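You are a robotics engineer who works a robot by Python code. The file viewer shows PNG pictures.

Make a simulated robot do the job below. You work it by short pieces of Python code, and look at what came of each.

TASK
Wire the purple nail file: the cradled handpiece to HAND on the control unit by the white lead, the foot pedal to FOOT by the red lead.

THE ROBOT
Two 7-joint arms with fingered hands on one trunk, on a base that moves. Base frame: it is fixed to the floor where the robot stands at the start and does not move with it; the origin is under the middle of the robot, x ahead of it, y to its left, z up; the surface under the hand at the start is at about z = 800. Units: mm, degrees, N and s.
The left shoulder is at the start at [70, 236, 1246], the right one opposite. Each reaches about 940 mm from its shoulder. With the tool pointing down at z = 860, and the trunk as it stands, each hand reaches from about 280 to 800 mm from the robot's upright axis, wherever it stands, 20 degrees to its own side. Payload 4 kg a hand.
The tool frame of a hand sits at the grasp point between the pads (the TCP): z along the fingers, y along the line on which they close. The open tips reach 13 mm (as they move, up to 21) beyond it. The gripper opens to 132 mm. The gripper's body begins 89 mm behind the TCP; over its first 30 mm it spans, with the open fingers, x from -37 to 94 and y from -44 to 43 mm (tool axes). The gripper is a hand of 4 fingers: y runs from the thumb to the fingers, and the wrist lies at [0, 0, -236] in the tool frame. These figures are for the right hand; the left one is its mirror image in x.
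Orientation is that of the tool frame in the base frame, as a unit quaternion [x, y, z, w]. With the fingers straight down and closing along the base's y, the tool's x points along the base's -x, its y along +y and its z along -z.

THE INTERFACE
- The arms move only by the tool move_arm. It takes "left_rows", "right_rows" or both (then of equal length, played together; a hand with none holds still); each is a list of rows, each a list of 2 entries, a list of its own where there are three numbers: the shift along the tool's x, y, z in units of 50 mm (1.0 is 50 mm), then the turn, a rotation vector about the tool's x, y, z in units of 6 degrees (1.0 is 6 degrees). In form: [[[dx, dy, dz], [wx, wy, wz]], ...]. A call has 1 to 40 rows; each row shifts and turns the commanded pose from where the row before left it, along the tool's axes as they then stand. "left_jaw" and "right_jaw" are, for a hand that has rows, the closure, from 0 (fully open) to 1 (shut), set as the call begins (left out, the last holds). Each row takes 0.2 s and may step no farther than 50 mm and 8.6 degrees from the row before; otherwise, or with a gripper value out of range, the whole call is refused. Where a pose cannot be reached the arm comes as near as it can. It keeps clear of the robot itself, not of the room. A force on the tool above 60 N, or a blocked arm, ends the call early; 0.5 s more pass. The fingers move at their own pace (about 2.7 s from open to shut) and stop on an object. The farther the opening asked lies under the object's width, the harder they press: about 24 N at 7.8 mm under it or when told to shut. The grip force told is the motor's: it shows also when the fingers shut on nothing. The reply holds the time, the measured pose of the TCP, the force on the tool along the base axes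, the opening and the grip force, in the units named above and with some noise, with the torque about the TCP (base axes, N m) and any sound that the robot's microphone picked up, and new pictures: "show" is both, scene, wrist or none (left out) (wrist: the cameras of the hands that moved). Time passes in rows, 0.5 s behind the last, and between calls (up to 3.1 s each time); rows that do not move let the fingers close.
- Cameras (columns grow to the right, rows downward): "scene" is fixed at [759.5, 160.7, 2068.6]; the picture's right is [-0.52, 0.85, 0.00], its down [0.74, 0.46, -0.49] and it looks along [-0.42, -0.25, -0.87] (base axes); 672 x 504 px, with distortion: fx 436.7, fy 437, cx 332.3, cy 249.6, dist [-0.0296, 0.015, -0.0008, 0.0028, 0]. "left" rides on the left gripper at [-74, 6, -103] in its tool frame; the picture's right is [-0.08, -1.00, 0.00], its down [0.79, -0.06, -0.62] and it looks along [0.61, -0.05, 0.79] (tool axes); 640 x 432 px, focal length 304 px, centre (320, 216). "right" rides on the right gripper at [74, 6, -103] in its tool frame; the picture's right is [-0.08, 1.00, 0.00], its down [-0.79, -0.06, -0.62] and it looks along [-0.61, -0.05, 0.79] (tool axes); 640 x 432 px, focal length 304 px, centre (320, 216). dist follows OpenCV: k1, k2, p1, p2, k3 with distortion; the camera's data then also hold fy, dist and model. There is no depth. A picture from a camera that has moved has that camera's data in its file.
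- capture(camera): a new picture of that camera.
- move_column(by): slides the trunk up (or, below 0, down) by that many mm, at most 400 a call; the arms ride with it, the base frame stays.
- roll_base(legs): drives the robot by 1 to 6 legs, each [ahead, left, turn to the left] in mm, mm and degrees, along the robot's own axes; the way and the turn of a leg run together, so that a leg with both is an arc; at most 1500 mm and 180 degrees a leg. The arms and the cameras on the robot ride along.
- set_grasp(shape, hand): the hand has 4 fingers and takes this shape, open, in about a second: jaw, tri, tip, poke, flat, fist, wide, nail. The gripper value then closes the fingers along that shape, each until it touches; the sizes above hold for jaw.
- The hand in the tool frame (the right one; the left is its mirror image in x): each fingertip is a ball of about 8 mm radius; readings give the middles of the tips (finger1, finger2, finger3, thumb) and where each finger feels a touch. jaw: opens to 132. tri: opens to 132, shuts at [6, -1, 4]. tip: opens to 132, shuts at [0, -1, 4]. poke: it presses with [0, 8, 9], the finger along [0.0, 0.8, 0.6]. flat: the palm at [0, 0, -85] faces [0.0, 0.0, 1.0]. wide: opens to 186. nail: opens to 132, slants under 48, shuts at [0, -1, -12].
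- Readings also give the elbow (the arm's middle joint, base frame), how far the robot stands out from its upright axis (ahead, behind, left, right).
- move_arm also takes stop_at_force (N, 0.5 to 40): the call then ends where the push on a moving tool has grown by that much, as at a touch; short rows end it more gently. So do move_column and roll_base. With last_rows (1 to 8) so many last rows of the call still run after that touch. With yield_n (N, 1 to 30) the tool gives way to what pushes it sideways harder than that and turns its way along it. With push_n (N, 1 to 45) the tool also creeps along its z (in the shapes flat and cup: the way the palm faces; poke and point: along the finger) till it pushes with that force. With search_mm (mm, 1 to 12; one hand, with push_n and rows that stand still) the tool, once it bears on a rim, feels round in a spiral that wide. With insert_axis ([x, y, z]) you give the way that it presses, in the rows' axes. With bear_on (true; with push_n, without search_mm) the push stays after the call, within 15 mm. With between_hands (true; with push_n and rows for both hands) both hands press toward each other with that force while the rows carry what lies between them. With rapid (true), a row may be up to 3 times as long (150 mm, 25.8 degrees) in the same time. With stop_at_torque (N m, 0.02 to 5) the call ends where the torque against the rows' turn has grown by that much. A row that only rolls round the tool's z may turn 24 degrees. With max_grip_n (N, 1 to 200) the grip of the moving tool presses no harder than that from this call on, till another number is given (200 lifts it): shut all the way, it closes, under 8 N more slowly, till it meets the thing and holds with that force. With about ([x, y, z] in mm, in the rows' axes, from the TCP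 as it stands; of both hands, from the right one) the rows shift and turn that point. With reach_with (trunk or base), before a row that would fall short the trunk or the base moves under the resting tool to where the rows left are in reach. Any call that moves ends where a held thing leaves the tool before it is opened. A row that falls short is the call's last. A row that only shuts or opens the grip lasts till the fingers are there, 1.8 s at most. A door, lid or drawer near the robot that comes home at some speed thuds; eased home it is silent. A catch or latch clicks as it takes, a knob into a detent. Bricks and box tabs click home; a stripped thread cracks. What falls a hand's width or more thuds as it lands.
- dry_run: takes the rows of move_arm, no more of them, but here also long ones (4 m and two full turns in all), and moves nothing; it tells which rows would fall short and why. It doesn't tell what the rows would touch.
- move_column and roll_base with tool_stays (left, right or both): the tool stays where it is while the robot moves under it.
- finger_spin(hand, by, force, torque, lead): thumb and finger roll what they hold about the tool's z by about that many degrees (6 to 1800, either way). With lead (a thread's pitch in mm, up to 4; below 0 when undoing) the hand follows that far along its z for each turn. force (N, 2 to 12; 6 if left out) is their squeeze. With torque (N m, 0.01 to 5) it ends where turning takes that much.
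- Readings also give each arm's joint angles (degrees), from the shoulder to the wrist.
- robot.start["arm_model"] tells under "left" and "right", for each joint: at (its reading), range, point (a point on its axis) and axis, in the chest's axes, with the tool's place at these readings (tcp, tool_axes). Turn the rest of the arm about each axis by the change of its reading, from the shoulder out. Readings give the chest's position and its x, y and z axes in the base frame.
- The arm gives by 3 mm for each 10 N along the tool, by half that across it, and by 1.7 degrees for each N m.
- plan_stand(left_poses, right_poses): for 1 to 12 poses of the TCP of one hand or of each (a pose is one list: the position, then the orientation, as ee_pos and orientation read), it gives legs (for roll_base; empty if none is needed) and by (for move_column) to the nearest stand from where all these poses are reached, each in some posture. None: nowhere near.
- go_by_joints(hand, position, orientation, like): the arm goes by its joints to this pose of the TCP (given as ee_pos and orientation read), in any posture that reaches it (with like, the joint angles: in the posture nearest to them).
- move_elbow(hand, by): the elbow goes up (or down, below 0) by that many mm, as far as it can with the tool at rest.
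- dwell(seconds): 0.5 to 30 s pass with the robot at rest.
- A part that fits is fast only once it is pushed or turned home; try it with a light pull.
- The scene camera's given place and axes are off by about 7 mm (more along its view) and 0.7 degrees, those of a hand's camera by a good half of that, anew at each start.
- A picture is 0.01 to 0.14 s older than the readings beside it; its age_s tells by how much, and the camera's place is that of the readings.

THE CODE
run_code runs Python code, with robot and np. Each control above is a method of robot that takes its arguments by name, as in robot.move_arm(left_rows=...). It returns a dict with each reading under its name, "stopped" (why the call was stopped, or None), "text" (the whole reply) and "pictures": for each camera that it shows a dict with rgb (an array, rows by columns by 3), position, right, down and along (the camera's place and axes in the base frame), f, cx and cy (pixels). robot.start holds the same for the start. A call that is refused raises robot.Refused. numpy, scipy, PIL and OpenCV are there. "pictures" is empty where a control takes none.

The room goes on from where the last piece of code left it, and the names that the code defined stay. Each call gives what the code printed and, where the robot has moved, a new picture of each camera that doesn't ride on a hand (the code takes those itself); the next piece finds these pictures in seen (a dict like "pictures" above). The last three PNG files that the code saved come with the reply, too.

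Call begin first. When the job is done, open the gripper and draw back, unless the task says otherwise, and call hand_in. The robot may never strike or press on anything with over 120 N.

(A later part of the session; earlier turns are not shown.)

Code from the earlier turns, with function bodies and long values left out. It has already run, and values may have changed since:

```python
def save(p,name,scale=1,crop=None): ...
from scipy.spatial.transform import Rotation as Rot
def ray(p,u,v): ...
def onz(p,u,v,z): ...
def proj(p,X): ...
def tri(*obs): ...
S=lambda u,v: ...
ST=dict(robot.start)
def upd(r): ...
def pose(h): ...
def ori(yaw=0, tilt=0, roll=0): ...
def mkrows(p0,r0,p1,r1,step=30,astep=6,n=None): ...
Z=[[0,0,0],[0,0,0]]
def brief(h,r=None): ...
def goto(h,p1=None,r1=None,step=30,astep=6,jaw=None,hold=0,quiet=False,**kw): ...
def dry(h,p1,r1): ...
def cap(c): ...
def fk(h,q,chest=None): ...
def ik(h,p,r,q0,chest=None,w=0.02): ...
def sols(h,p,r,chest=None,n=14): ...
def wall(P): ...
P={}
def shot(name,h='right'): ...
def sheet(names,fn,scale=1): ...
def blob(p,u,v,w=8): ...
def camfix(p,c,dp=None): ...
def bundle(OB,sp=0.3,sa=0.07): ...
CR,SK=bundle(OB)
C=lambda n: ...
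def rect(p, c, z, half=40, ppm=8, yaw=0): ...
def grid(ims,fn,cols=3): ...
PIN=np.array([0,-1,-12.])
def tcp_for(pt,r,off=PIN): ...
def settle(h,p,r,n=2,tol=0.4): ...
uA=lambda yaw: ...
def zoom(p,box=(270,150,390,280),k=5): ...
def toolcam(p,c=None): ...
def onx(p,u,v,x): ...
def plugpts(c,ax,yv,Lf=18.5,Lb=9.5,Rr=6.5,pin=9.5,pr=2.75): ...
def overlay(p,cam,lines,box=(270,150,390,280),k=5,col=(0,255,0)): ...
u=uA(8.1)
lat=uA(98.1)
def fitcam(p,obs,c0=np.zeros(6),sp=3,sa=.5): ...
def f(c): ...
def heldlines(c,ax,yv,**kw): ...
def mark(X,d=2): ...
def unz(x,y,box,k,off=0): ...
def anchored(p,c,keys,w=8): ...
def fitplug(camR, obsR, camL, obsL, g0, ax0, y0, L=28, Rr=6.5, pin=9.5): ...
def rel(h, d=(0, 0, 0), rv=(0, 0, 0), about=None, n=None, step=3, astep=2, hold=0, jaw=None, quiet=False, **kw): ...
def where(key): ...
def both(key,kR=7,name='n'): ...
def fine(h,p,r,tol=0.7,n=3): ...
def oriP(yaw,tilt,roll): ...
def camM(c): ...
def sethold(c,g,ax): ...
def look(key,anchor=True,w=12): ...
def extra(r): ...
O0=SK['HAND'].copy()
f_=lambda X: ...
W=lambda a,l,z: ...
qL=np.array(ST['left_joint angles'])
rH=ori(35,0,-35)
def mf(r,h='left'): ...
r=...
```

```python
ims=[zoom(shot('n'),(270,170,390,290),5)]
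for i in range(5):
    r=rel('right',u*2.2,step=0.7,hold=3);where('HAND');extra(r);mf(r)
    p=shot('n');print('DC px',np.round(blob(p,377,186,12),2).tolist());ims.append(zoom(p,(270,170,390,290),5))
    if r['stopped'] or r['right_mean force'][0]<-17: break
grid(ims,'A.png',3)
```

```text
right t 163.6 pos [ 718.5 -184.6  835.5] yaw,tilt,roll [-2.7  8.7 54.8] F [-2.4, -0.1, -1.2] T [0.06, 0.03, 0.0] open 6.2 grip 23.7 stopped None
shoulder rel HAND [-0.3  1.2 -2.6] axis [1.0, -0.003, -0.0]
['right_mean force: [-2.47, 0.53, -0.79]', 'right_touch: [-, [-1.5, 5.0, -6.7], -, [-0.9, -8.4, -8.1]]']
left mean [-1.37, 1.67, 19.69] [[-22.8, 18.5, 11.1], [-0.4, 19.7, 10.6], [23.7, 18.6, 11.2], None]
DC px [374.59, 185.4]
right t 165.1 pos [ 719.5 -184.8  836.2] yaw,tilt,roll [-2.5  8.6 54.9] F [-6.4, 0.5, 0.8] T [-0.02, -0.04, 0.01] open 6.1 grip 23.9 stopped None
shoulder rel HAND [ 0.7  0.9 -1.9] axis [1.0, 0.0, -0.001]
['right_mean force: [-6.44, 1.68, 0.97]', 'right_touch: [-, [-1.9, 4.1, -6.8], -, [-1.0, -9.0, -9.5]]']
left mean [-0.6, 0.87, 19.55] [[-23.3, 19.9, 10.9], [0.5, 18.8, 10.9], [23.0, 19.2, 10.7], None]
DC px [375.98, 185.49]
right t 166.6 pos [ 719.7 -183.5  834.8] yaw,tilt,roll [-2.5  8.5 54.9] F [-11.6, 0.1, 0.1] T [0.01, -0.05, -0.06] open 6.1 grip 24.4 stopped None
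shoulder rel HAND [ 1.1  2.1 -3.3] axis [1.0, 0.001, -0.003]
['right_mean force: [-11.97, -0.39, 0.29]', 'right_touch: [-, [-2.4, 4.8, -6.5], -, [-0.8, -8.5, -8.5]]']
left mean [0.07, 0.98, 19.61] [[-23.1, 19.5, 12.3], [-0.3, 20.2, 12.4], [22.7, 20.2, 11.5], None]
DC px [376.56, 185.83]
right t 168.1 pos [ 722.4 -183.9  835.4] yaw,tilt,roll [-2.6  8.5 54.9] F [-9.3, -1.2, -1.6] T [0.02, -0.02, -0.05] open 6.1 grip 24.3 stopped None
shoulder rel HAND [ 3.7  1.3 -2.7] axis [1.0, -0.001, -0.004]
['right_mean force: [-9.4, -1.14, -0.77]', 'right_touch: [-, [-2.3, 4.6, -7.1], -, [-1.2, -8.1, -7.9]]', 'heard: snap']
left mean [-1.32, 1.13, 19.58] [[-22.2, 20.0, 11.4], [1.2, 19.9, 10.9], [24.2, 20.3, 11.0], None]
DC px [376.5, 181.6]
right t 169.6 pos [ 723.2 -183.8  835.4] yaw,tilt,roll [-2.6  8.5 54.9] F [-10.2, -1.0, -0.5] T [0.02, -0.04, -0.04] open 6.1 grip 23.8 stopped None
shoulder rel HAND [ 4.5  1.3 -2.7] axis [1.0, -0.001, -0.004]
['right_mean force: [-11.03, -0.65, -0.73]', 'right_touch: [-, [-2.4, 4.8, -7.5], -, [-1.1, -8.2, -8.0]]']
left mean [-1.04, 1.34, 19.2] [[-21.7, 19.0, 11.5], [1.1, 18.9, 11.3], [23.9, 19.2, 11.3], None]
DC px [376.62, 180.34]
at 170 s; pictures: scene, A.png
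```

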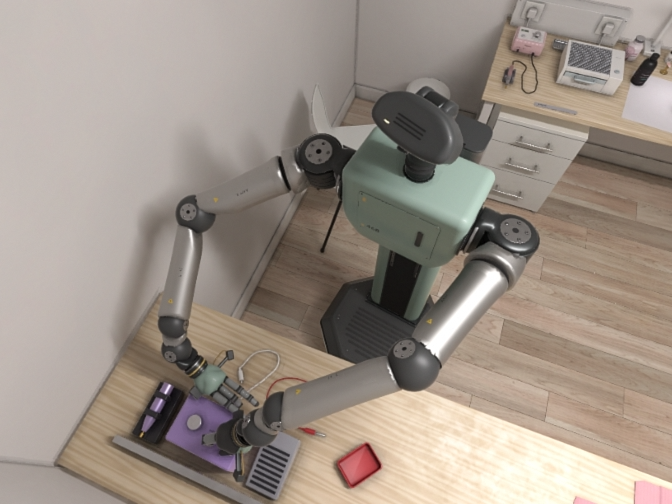

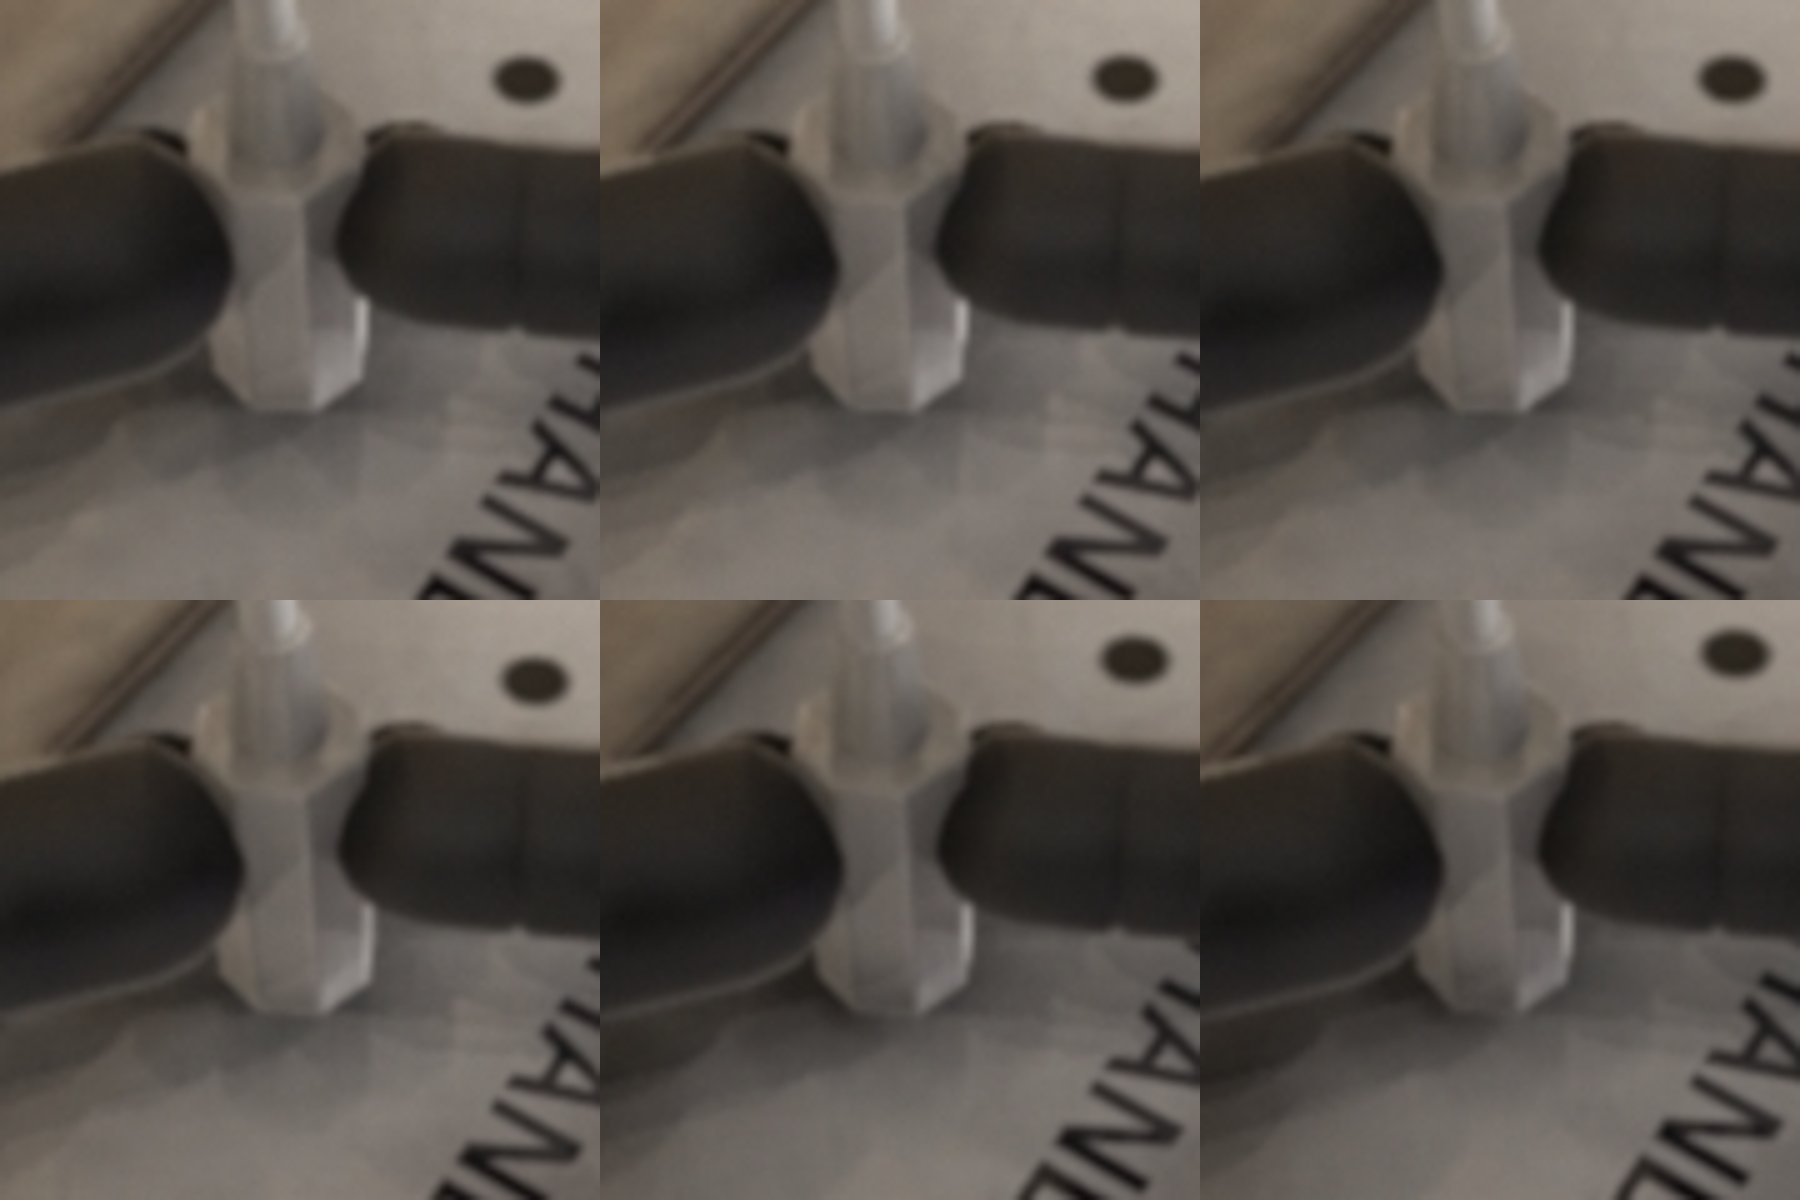

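```python
for i in range(3):
    r=rel('right',u*2,step=0.7,hold=3);where('HAND');extra(r);mf(r)
    p=shot('n');print('DC px',np.round(blob(p,377,180,12),2).tolist())
    if r['stopped'] or r['right_mean force'][0]<-17: break
save(p,'r.png',2)
```

```text
right t 170.9 pos [ 723.6 -184.   835.1] yaw,tilt,roll [-2.4  8.4 54.7] F [-15.2, -1.0, 1.7] T [0.01, -0.03, -0.08] open 6.3 grip 23.7 stopped None
shoulder rel HAND [ 4.9  1.1 -3.1] axis [1.0, 0.002, -0.005]
['right_mean force: [-15.2, -1.61, 1.66]', 'right_touch: [-, [-1.8, 5.4, -7.9], -, [-1.2, -7.3, -9.2]]']
left mean [-0.03, 1.27, 18.29] [[-22.5, 18.9, 10.6], [-0.6, 19.1, 11.2], [23.5, 19.3, 10.9], None]
DC px [377.42, 179.86]
right t 172.5 pos [ 724.4 -184.9  835.2] yaw,tilt,roll [-2.5  8.4 54.8] F [-18.6, -2.1, 2.0] T [-0.02, -0.07, -0.08] open 6.2 grip 24.2 stopped None
shoulder rel HAND [ 5.5  0.1 -3. ] axis [1.0, 0.0, -0.006]
['right_mean force: [-17.36, -2.08, 0.88]', 'right_touch: [-, [-1.8, 4.2, -7.7], -, [-1.5, -7.3, -7.7]]']
left mean [-0.37, 1.73, 18.17] [[-20.9, 18.3, 10.8], [0.7, 20.3, 10.6], [23.6, 19.8, 11.8], None]
DC px [377.72, 179.5]
at 173 s; pictures: scene, r.png
```

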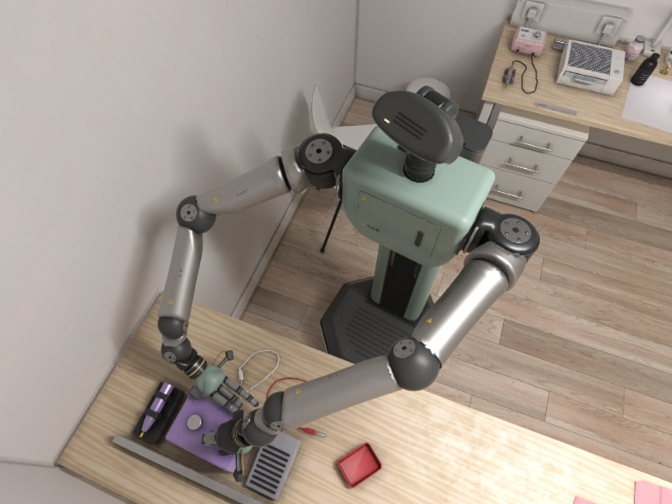

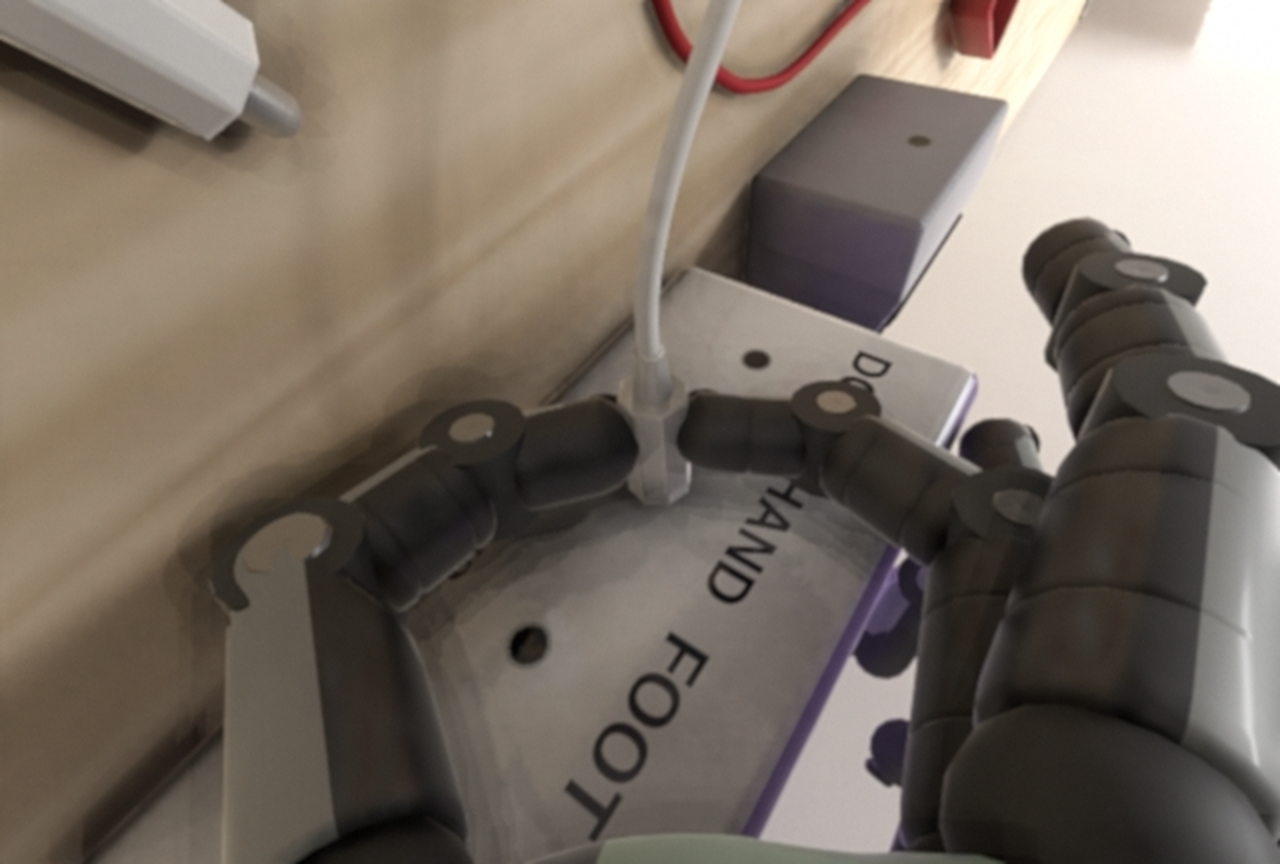

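```python
def unload(target=1.5,maxn=8):
    for i in range(maxn):
        r=rel('right',[0,0,0],n=3,quiet=True) if i==0 else r
        F=np.array(r['right_mean force'])@u
        if F>target-0.7: break
        d=float(np.clip((target-F)*0.33,0.7,4))
        r=rel('right',-u*d,step=1,hold=3,quiet=True);print('back',round(d,1),r['right_mean force'],r.get('heard'))
    return r
unload(2)
p=shot('n');print('DC px',np.round(blob(p,377,180,12),2).tolist())
rel('right',u*0.6,n=2)
r=rel('right',[0,0,1],n=5,jaw=0.85);extra(r);print(ST['right_fingertips'])
save(shot('n'),'r.png',2)
```

```text
back 4.0 [-9.3, -1.22, -0.63] None
back 3.8 [0.08, -1.12, -3.48] None
back 0.7 [0.23, -1.04, -3.74] None
back 0.7 [1.95, 1.29, -2.9] None
DC px [374.93, 178.95]
right t 180.2 pos [ 724.1 -183.9  835.9] yaw,tilt,roll [-2.6  8.7 54.9] F [-2.3, 0.4, 1.7] T [-0.01, -0.04, 0.0] open 6.1 grip 19.3 stopped None
right t 182.4 pos [ 723.5 -184.5  836.7] yaw,tilt,roll [-2.7  8.7 54.8] F [-0.3, -0.3, -0.2] T [0.0, -0.03, 0.0] open 19.6 grip 0.0 stopped None
[]
[[22.5, 103.2, -12.7], [-0.9, 18.1, -10.5], [-22.8, 101.9, -12.8], [0.7, -20.1, -13.1]]
at 182 s; pictures: scene, r.png
```

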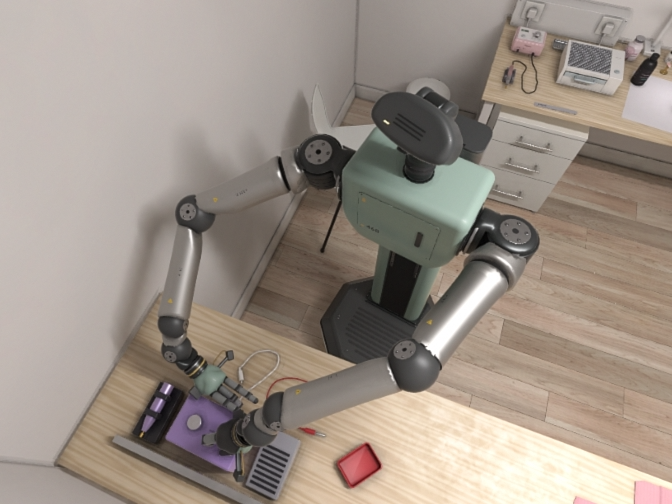

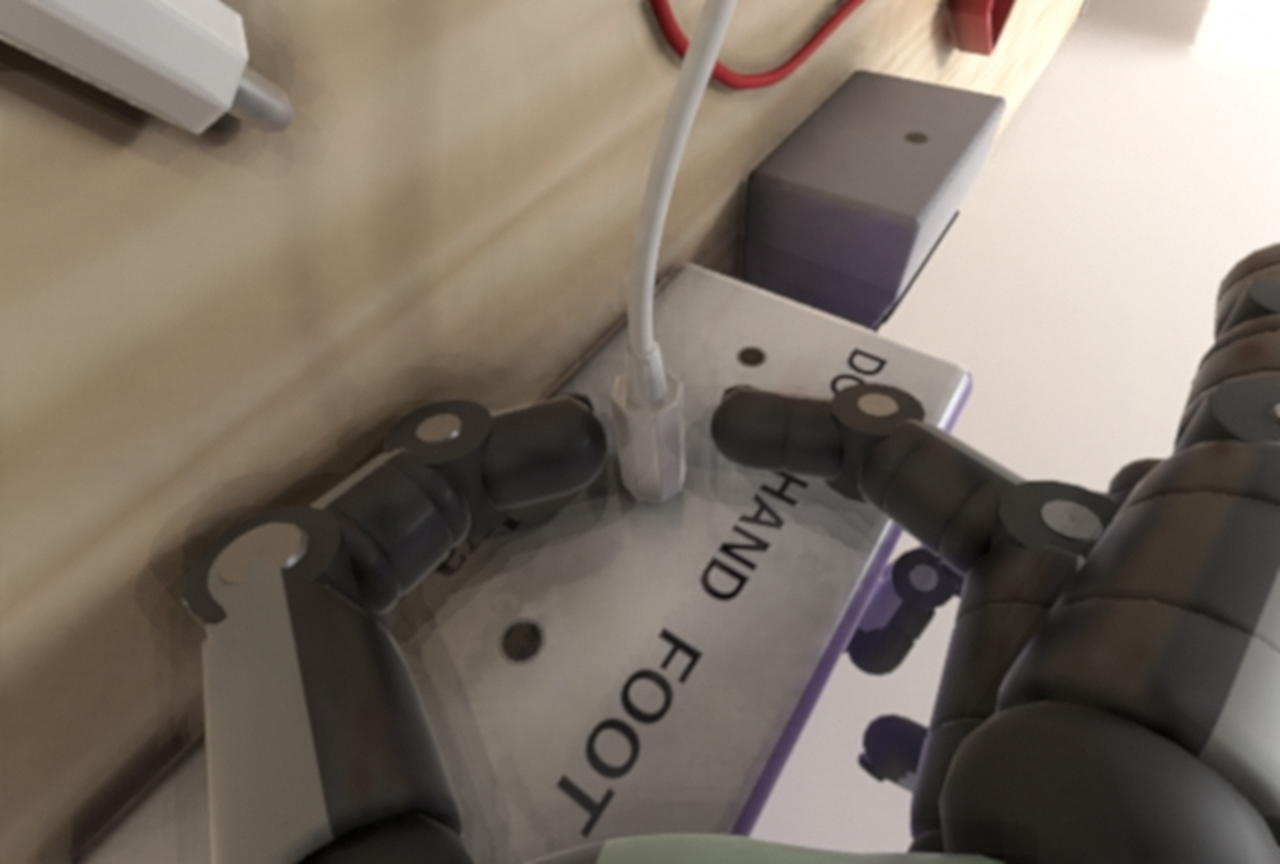

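```python
t,q=pose('right')
rel('right',q.apply([0,-1.5,-2]),n=2,stop_at_force=3)
rel('right',q.apply([0,0,-30]),step=4,stop_at_force=3)
rel('right',-u*30+[0,0,50],step=10,stop_at_force=4)
rel('left',[0,0,25],step=4)
goto('left',W(60,140,1000),None,step=20)
goto('left',[600,200,1020],ori(115,-30),step=25,astep=5)
goto('right',[670,-240,930],ori(8,0),step=15,astep=5,hold=2);print(ST['right_joint angles'],ST['right_elbow'])
save(shot('s'),'r.png',2)
```

```text
right t 183.2 pos [ 723.1 -186.3  836.7] yaw,tilt,roll [-2.7  8.7 54.8] F [-0.2, -0.8, -0.4] T [0.0, 0.01, 0.01] open 19.6 grip 0.1 stopped None
right t 185.3 pos [ 720.6 -211.3  853.6] yaw,tilt,roll [-2.7  8.7 54.8] F [-0.1, 0.9, -0.3] T [-0.01, 0.02, 0.02] open 19.6 grip 0.0 stopped None
right t 188.0 pos [ 690.3 -215.7  904.4] yaw,tilt,roll [-2.7  8.8 54.8] F [0.2, 0.1, -0.3] T [-0.02, -0.01, 0.0] open 19.6 grip 0.1 stopped None
left t 189.9 pos [ 818.1 -157.6  923.2] yaw,tilt,roll [ 35.3   0.  -35.2] F [-0.3, 0.0, -0.7] T [0.0, 0.0, 0.01] open 11.9 grip 0.1 stopped None
left t 192.0 pos [778.8 -45.  999.5] yaw,tilt,roll [ 35.3   0.  -35.2] F [-0.2, -0.8, 0.2] T [0.0, 0.01, 0.04] open 12.3 grip 0.2 stopped None
left t 196.0 pos [ 601.4  205.1 1020.6] yaw,tilt,roll [115.  -30.2   0.1] F [-0.1, 0.1, 0.1] T [-0.04, 0.01, 0.02] open 12.3 grip 0.0 stopped None
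right t 199.8 pos [ 669.8 -239.4  929.5] yaw,tilt,roll [8.3 0.  0.1] F [-0.2, -0.6, 0.8] T [0.01, -0.04, 0.0] open 19.5 grip 0.0 stopped None
[107.1, 35.4, -117.2, 90.8, -72.3, 13.4, 46.6] [455.3, -419.4, 1318.7]
at 200 s; pictures: scene, r.png
```

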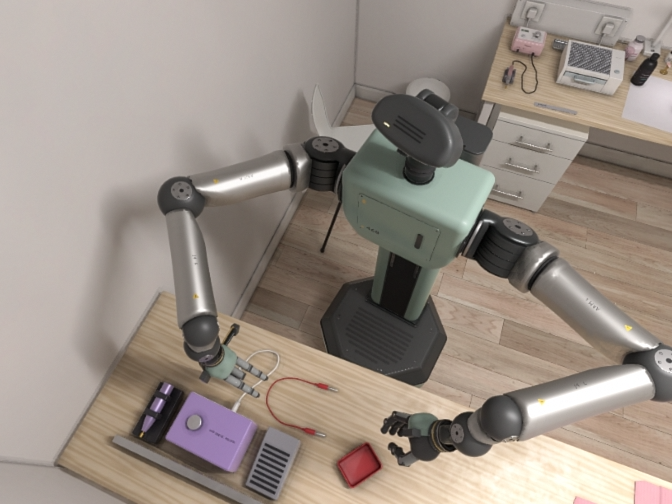

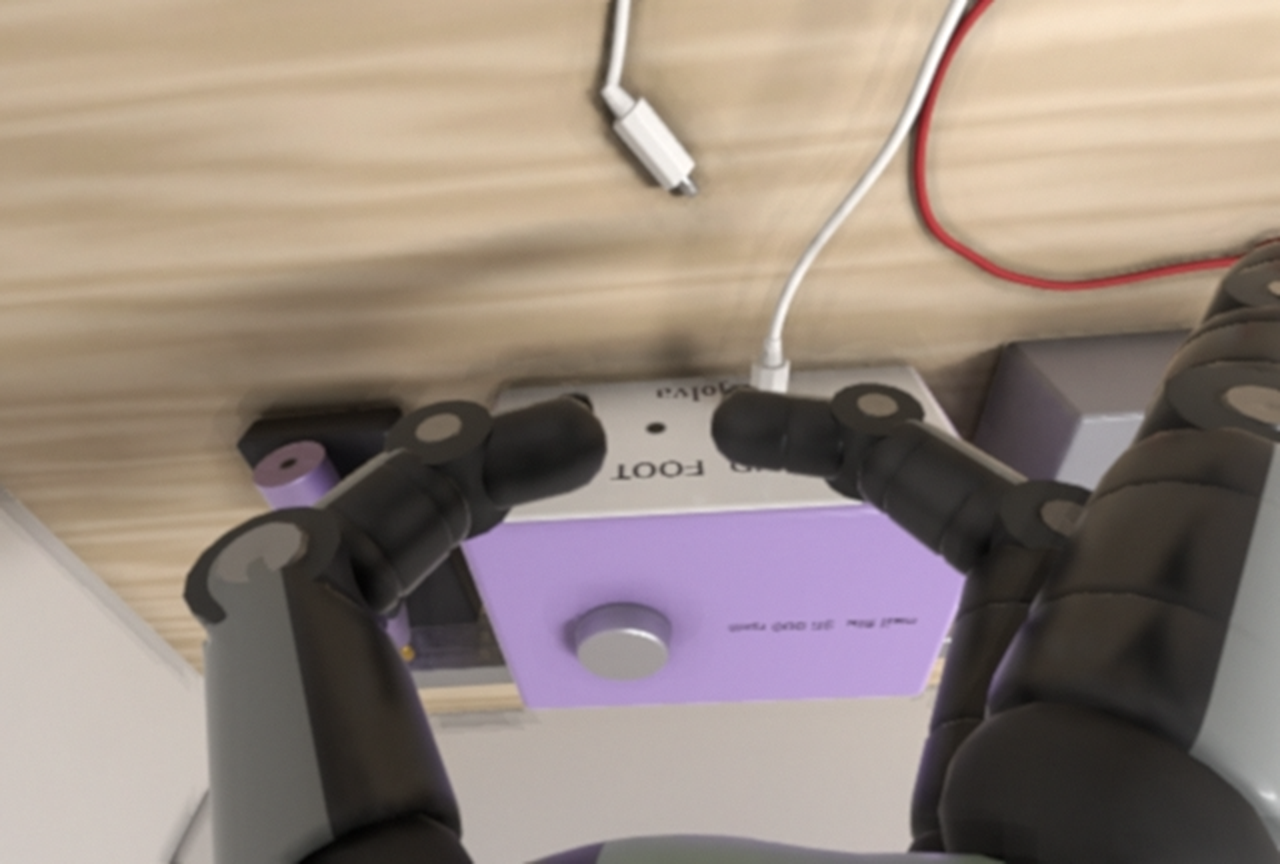

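```python
gA=onz(C('s'),654/2,143/2,807.3);print(gA)
grid([rect(C('s'),gA,807.3,30,9,45)],'A.png',1)
print('FOOT now',onz(C('s'),*blob(P['s'],328,214),840),'HP',onz(C('s'),*blob(P['s'],144.5,232,5),839.5))
def oriF(yaw,lean,roll): # flipped hand; roll>0 lifts the spare fingers
    return Rot.from_rotvec(-np.radians(roll)*uA(yaw))*ori(yaw+180,-lean,0)
q0=np.array([100,30,-118,80,-65,15,-150.])
for p,rr in ((gA,oriF(45,0,3)),(gA,oriF(45,15,3)),(gA,oriF(35,15,3)),(SK['HP']-u*21-[0,0,8],oriF(8,0,0)),(SK['HP']-u*21-[0,0,8],oriF(8,15,0)),(SK['HP']-u*11-[0,0,8],oriF(8,15,0)),(SK['HP']-u*11-[0,0,8],oriF(8,15,-10))):
    q,e,m,el=ik('right',p,rr,q0);print(p,q,round(e,1),round(m),el,round(wall(el)))
```

```text
[ 648.1 -240.6  807.3]
FOOT now [ 747.5 -233.5  840. ] HP [ 776.3 -388.8  839.5]
[ 648.1 -240.6  807.3] [  97.7   32.4 -126.9   91.   -57.8    3.1 -166.3] 0.0 6 [ 470.6 -403.4 1269.6] 211
[ 648.1 -240.6  807.3] [  96.6   45.8 -126.   101.7  -44.    -6.7 -172. ] 0.0 0 [ 425.3 -470.5 1258.7] 152
[ 648.1 -240.6  807.3] [  89.    48.  -114.2  102.   -52.   -13.  -164.3] 0.0 8 [ 418.1 -478.2 1229.6] 146
[ 754.5 -391.   831.3] [  94.7   28.7 -134.    50.1  -58.1   28.8 -159.3] 0.0 13 [ 480.3 -385.2 1251.1] 227
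[ 754.5 -391.   831.3] [  92.3   47.  -117.2   72.7  -51.8    3.6 -158.7] 0.0 13 [ 422.5 -473.9 1243. ] 149
[ 764.4 -389.5  831.3] [  92.4   45.  -118.3   70.   -51.2    5.3 -158.7] 0.0 13 [ 430.1 -465.1 1243.5] 157
[ 764.4 -389.5  831.3] [  92.1   46.2 -120.2   65.   -46.3   18.2 -159.9] 0.0 12 [ 425.1 -471.  1240.7] 152
at 200 s; pictures: A.png
```

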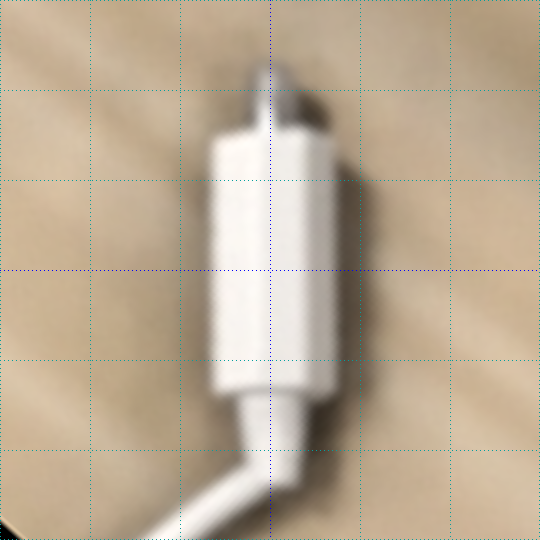

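```python
gA2=gA+uA(135)*(-0.3)-uA(45)*4.5
goto('right',[645,-245,965],ori(60,0),step=15,astep=7,jaw=0.8)
goto('right',None,ori(140,0),astep=7.5);print(ST['right_joint angles'])
goto('right',None,ori(205,0),astep=7.5);print(ST['right_joint angles'],ST['right_elbow'])
rA=oriF(45,0,3)
print(dry('right',tcp_for([gA2[0],gA2[1],810],rA),rA))
rA2=oriF(40,0,3)
print(dry('right',tcp_for([gA2[0],gA2[1],810],rA2),rA2))
```

```text
right t 202.0 pos [ 644.6 -245.1  965. ] yaw,tilt,roll [60.   0.1  0.2] F [0.1, 0.3, 1.0] T [0.0, 0.02, -0.02] open 23.8 grip 0.1 stopped None
right t 204.7 pos [ 644.3 -245.6  965.8] yaw,tilt,roll [139.8  -0.3   0.4] F [0.2, 0.7, -0.4] T [0.01, -0.01, 0.01] open 23.8 grip 0.1 stopped None
[119.3, 35.0, -128.4, 99.4, -66.3, 19.6, -78.8]
right t 206.8 pos [ 645.1 -247.3  964.9] yaw,tilt,roll [-154.8   -0.2   -0.1] F [0.0, -0.8, -0.2] T [0.02, -0.01, -0.02] open 23.8 grip 0.1 stopped None
[120.0, 35.3, -129.5, 100.0, -64.9, 19.7, -143.9] [428.4, -424.1, 1375.8]
every row is in reach
right fingertips at the last pose, as now bent (base frame): [[735.0, -300.0, 816.0], [661.0, -258.0, 810.0], [702.0, -332.0, 816.0], [630.0, -227.0, 811.0]]
every row is in reach
right fingertips at the last pose, as now bent (base frame): [[730.0, -307.0, 816.0], [660.0, -259.0, 810.0], [694.0, -336.0, 816.0], [631.0, -226.0, 811.0]]
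at 207 s; pictures: scene
```

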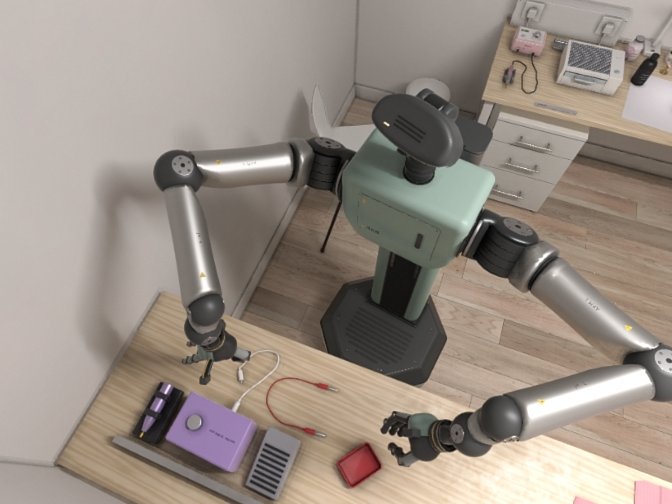

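```python
rA=oriF(44,0,3)
goto('right',tcp_for([gA2[0],gA2[1],900],rA),rA,step=12,astep=4)
goto('right',tcp_for([gA2[0],gA2[1],838],rA),rA,step=10,hold=1,stop_at_force=3);print(ST['right_joint angles'])
shot('t');save(P['t'],'r.png',2);grid([rect(C('t'),gA2,807.3,30,9,45)],'A.png',1)
t,q=pose('right');print('pinch',t+q.apply(PIN),gA2)
```

```text
right t 208.6 pos [ 646.3 -242.3  889.2] yaw,tilt,roll [-136.     0.1    2.7] F [0.3, -0.9, 0.1] T [0.0, -0.03, 0.0] open 23.8 grip 0.1 stopped None
right t 211.6 pos [ 646.5 -248.5  823.4] yaw,tilt,roll [-136.1   -0.1    3.1] F [0.0, 0.1, 0.0] T [-0.04, 0.03, -0.02] open 23.8 grip 0.1 stopped None
[103.4, 32.0, -132.2, 94.7, -55.1, 5.5, -162.3]
pinch [ 645.3 -247.3  835.3] [ 645.1 -244.   807.3]
at 212 s; pictures: scene, r.png, A.png
```

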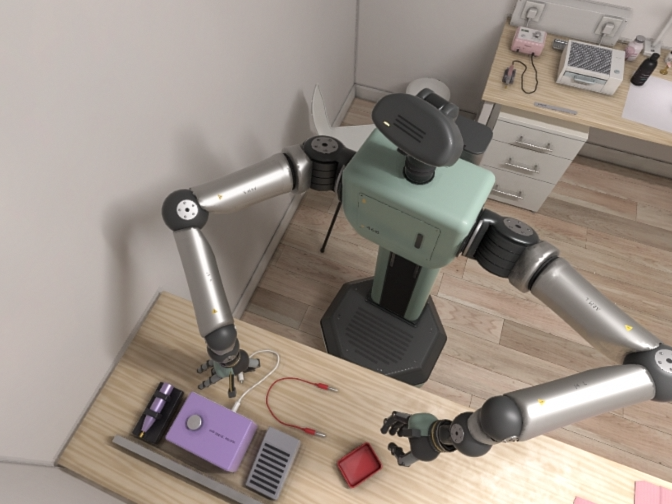

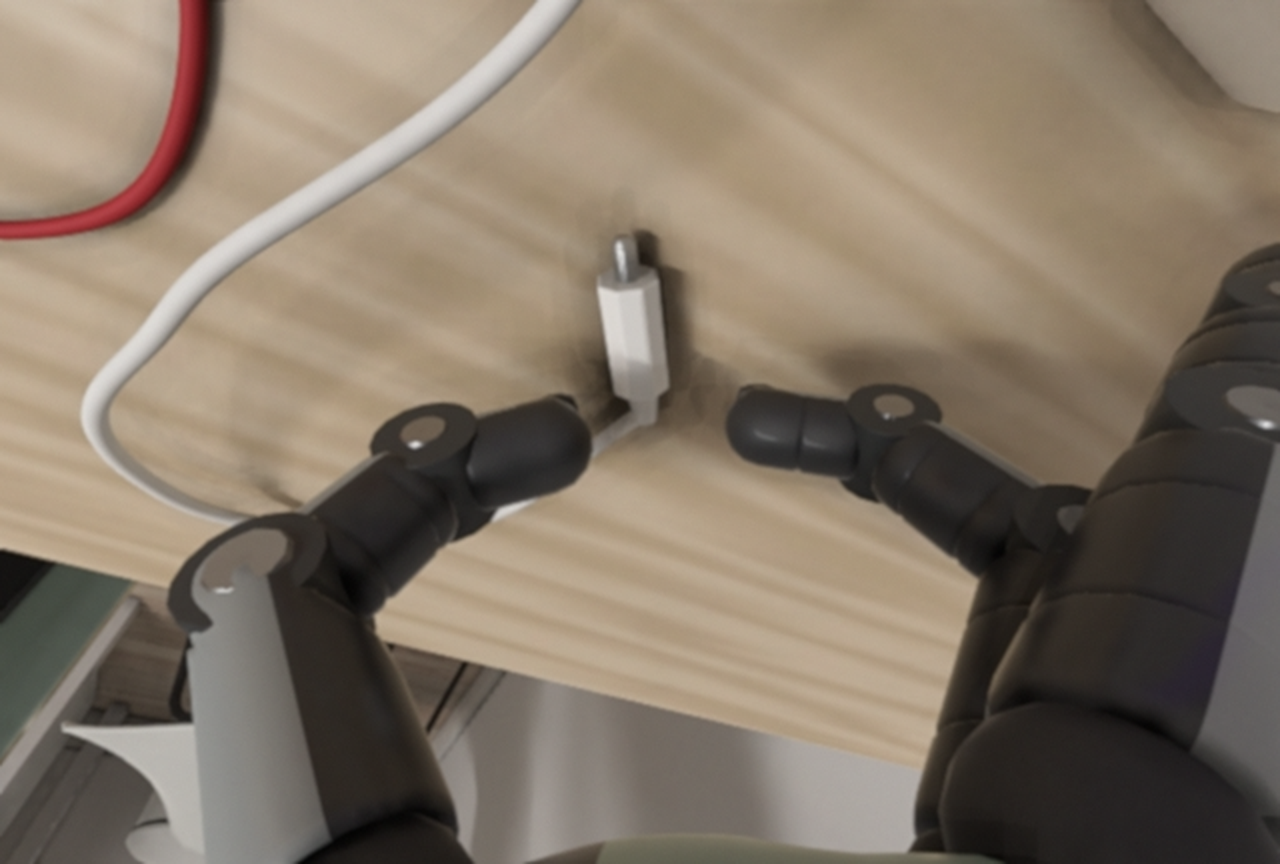

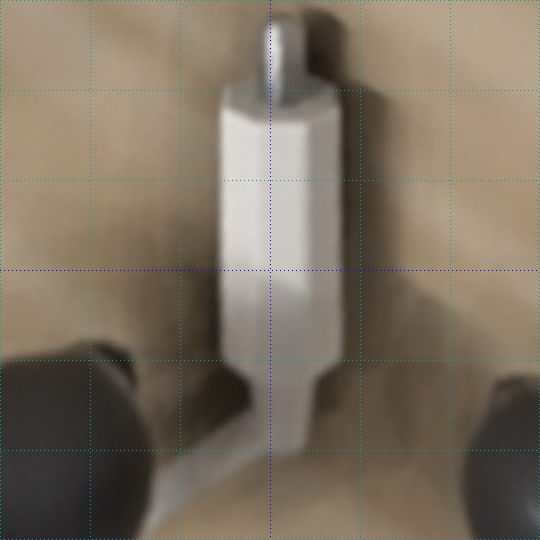

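```python
gA2=gA2-uA(135)*0.9+uA(45)*1.0
def down_to(g,rr,h=816):
    p=tcp_for([g[0],g[1],h],rr)
    goto('right',p,rr,step=6,hold=1,stop_at_force=3)
    r=rel('right',[0,0,-11],step=1.2,stop_at_force=2);print(r.get('right_touch'))
    r=upd(robot.move_arm(right_rows=[Z]*4,push_n=3));brief('right');print(r.get('right_touch'))
    t,q=pose('right');print('pinch',t+q.apply(PIN),g)
down_to(gA2,rA)
shot('u');save(P['u'],'r.png',4,(200,100,480,320))
```

```text
right t 212.8 pos [ 646.6 -243.4  805.2] yaw,tilt,roll [-136.2    0.     3.1] F [0.6, 0.1, 0.7] T [0.02, 0.01, 0.02] open 23.8 grip 0.1 stopped None
right t 215.4 pos [ 647.6 -244.1  797.4] yaw,tilt,roll [-136.2   -0.     3. ] F [0.2, 0.2, 0.7] T [0.03, 0.02, 0.02] open 25.5 grip 0.0 stopped stopped in row 10 (right hand): the force on the tool changed by as much as was asked; the commanded pose now lies on the row's line, as far along as the tool got
[None, None, None, [-0.4, -23.2, -2.2]]
right t 216.3 pos [ 647.7 -244.1  797.4] yaw,tilt,roll [-136.2   -0.     3. ] F [-0.3, 0.0, 2.1] T [0.02, 0.07, -0.02] open 25.5 grip 0.1 stopped None
[None, None, None, [-0.1, -22.6, -3.7]]
pinch [ 646.6 -242.9  809.3] [ 646.5 -243.9  807.3]
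at 216 s; pictures: scene, r.png
```

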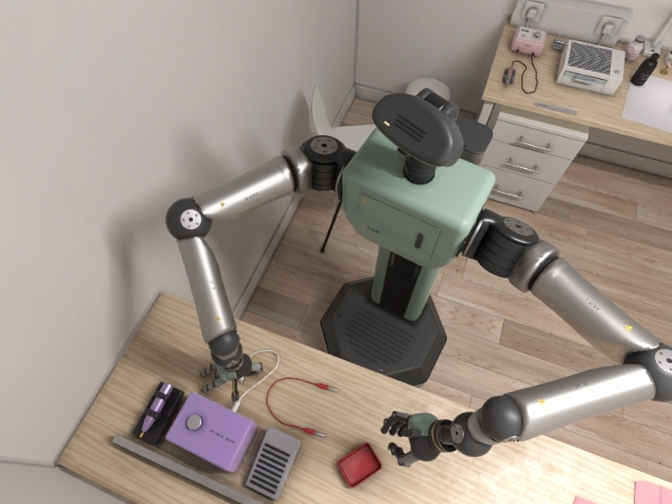

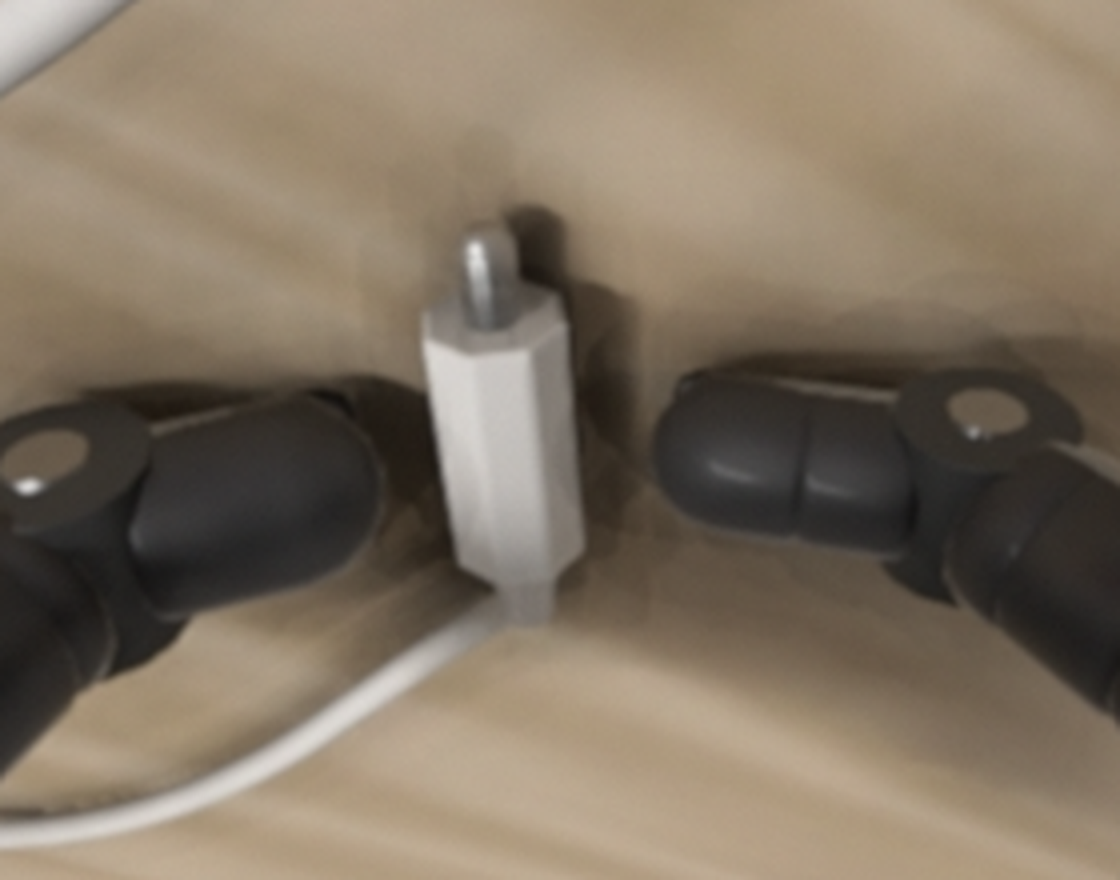

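```python
rel('right',-uA(45)*2.5+[0,0,1.2],n=2)
r=upd(robot.move_arm(right_rows=[Z]*5,push_n=3));brief('right');print(r.get('right_touch'))
r=upd(robot.move_arm(right_rows=[Z]*6,right_jaw=1.0,push_n=3,max_grip_n=5));brief('right');print(ST['right_fingertips'],r.get('right_touch'))
ims=[zoom(shot('u2'),(270,140,390,270))]
rel('right',[0,0,30],step=6,hold=1);ims.append(zoom(shot('u3'),(270,140,390,270)))
for g in (10,16):
    r=upd(robot.move_arm(right_rows=[Z]*4,right_jaw=1.0,max_grip_n=g));brief('right');print(ST['right_fingertips'],r.get('right_touch'))
ims.append(zoom(shot('u4'),(270,140,390,270)))
grid(ims,'A.png',3)
```

```text
right t 217.1 pos [ 644.9 -243.7  798.6] yaw,tilt,roll [-136.3   -0.     3. ] F [0.6, 0.1, 1.9] T [0.02, 0.02, -0.01] open 25.4 grip 0.1 stopped None
right t 218.6 pos [ 646.1 -244.3  798.9] yaw,tilt,roll [-136.3   -0.     3. ] F [-0.9, 0.4, 0.8] T [0.02, 0.0, -0.04] open 26.0 grip 0.1 stopped None
[None, None, None, [0.0, -24.0, -2.6]]
right t 221.8 pos [ 648.  -245.7  797.3] yaw,tilt,roll [-136.3   -0.1    3.9] F [1.0, -1.0, 3.2] T [-0.23, -0.21, -0.05] open 8.1 grip 5.8 stopped None
[[23.6, 88.9, -2.7], [-0.4, 9.8, -10.8], [-23.6, 90.5, -2.0], [0.2, -16.4, -13.2]] [[22.8, 88.6, 3.7], [0.2, 4.1, -11.6], [-23.3, 88.8, 3.6], [0.0, -9.9, -12.1]]
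right t 223.1 pos [ 647.  -243.8  827.2] yaw,tilt,roll [-136.4   -0.2    3.5] F [-0.3, -0.2, 0.0] T [0.05, 0.01, -0.03] open 8.1 grip 5.2 stopped None
right t 224.0 pos [ 647.1 -243.8  826.8] yaw,tilt,roll [-136.3   -0.2    3.3] F [-0.2, -0.7, -0.7] T [0.04, 0.02, -0.02] open 7.6 grip 10.4 stopped None
[[22.4, 79.0, 3.3], [-0.4, 9.8, -10.8], [-23.3, 78.8, 3.0], [0.2, -16.4, -13.2]] [None, [0.2, 3.5, -11.0], None, [0.6, -8.8, -11.8]]
right t 224.9 pos [ 647.2 -243.7  826.8] yaw,tilt,roll [-136.3   -0.2    3.3] F [-0.4, 0.4, -0.4] T [-0.03, -0.01, 0.01] open 6.3 grip 15.8 stopped None
[[23.1, 77.8, 3.8], [0.0, 9.0, -11.2], [-23.4, 77.3, 4.4], [-0.3, -15.8, -13.2]] [None, [-0.3, 4.1, -10.4], None, [0.0, -8.3, -12.3]]
at 225 s; pictures: scene, A.png
```

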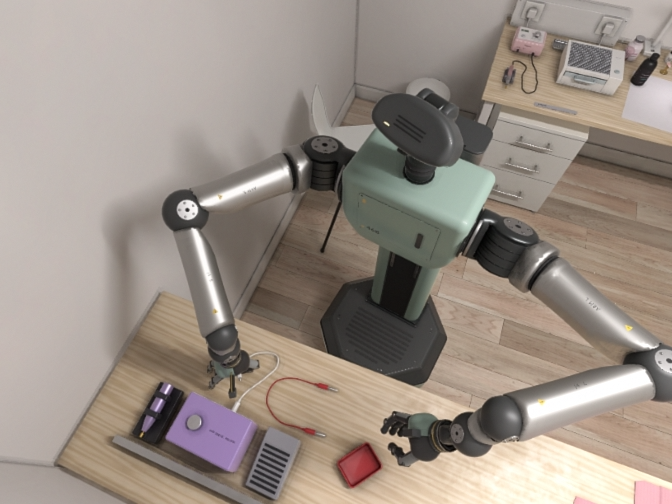

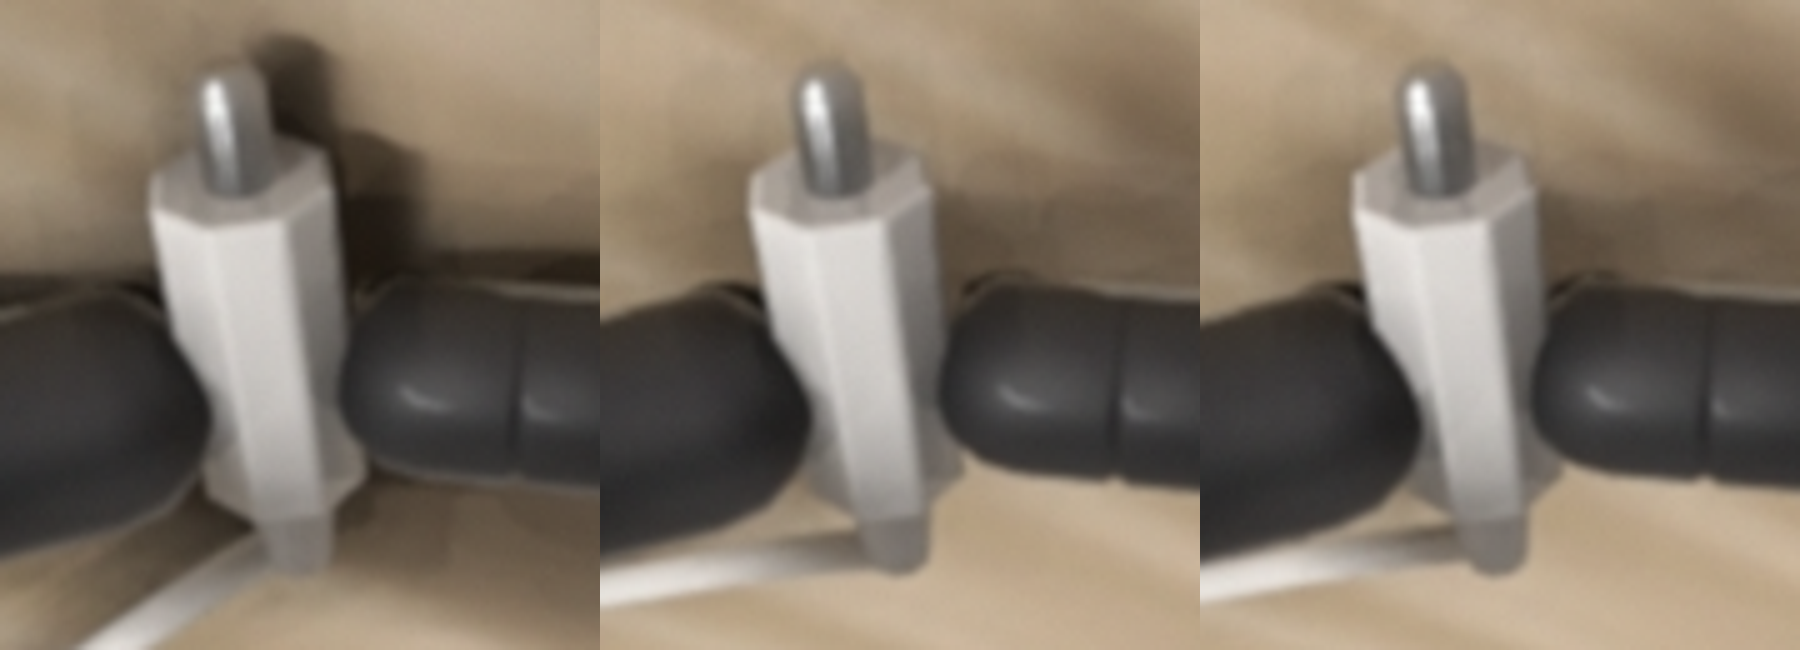

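```python
AX=np.array([1.,0,0]);GS=np.array([17,-2.5,-9.])
rP=oriF(8.1,0,3)
goto('right',tcp_for([680,-300,855],oriF(25,0,3),GS),oriF(25,0,3),step=8,astep=3,stop_at_force=4)
goto('right',tcp_for(SK['HP']-u*45+[0,0,8],rP,GS),rP,step=8,astep=3,stop_at_force=4);print(ST['right_joint angles'],ST['right_elbow'])
goto('right',tcp_for(SK['HP']-u*26,rP,GS),rP,step=5,hold=1,stop_at_force=3);where('HP');print(ST['right_joint angles'],ST['right_elbow'])
print(dry('left',[640,-240,915],ori(128,-30)))
save(shot('n'),'r.png',2)
```

```text
right t 228.4 pos [ 664.9 -311.   847.1] yaw,tilt,roll [-154.9    0.2    2.9] F [0.4, -0.1, -0.3] T [0.01, -0.03, 0.0] open 6.3 grip 16.1 stopped None
right t 232.9 pos [ 716.  -398.1  836. ] yaw,tilt,roll [-171.5    0.     3.2] F [0.4, 0.1, -0.5] T [-0.01, 0.01, -0.05] open 6.3 grip 16.0 stopped None
[99.9, 37.0, -132.3, 68.3, -59.5, 17.2, -154.3] [454.7, -433.1, 1275.0]
right t 234.1 pos [ 733.8 -397.8  833. ] yaw,tilt,roll [-171.9    0.1    3.1] F [0.3, 0.3, 0.2] T [0.01, -0.01, 0.0] open 6.3 grip 16.0 stopped None
shoulder rel HP [-25.4  -0.9   2.5] axis [1.0, 0.001, -0.002]
[98.0, 33.5, -132.7, 61.7, -59.3, 20.2, -155.6] [463.5, -412.0, 1264.6]
every row is in reach
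left fingertips at the last pose, as now bent (base frame): [[618.0, -237.0, 899.0], [630.0, -252.0, 911.0], [643.0, -267.0, 923.0], [654.0, -232.0, 912.0]]
at 234 s; pictures: scene, r.png
```

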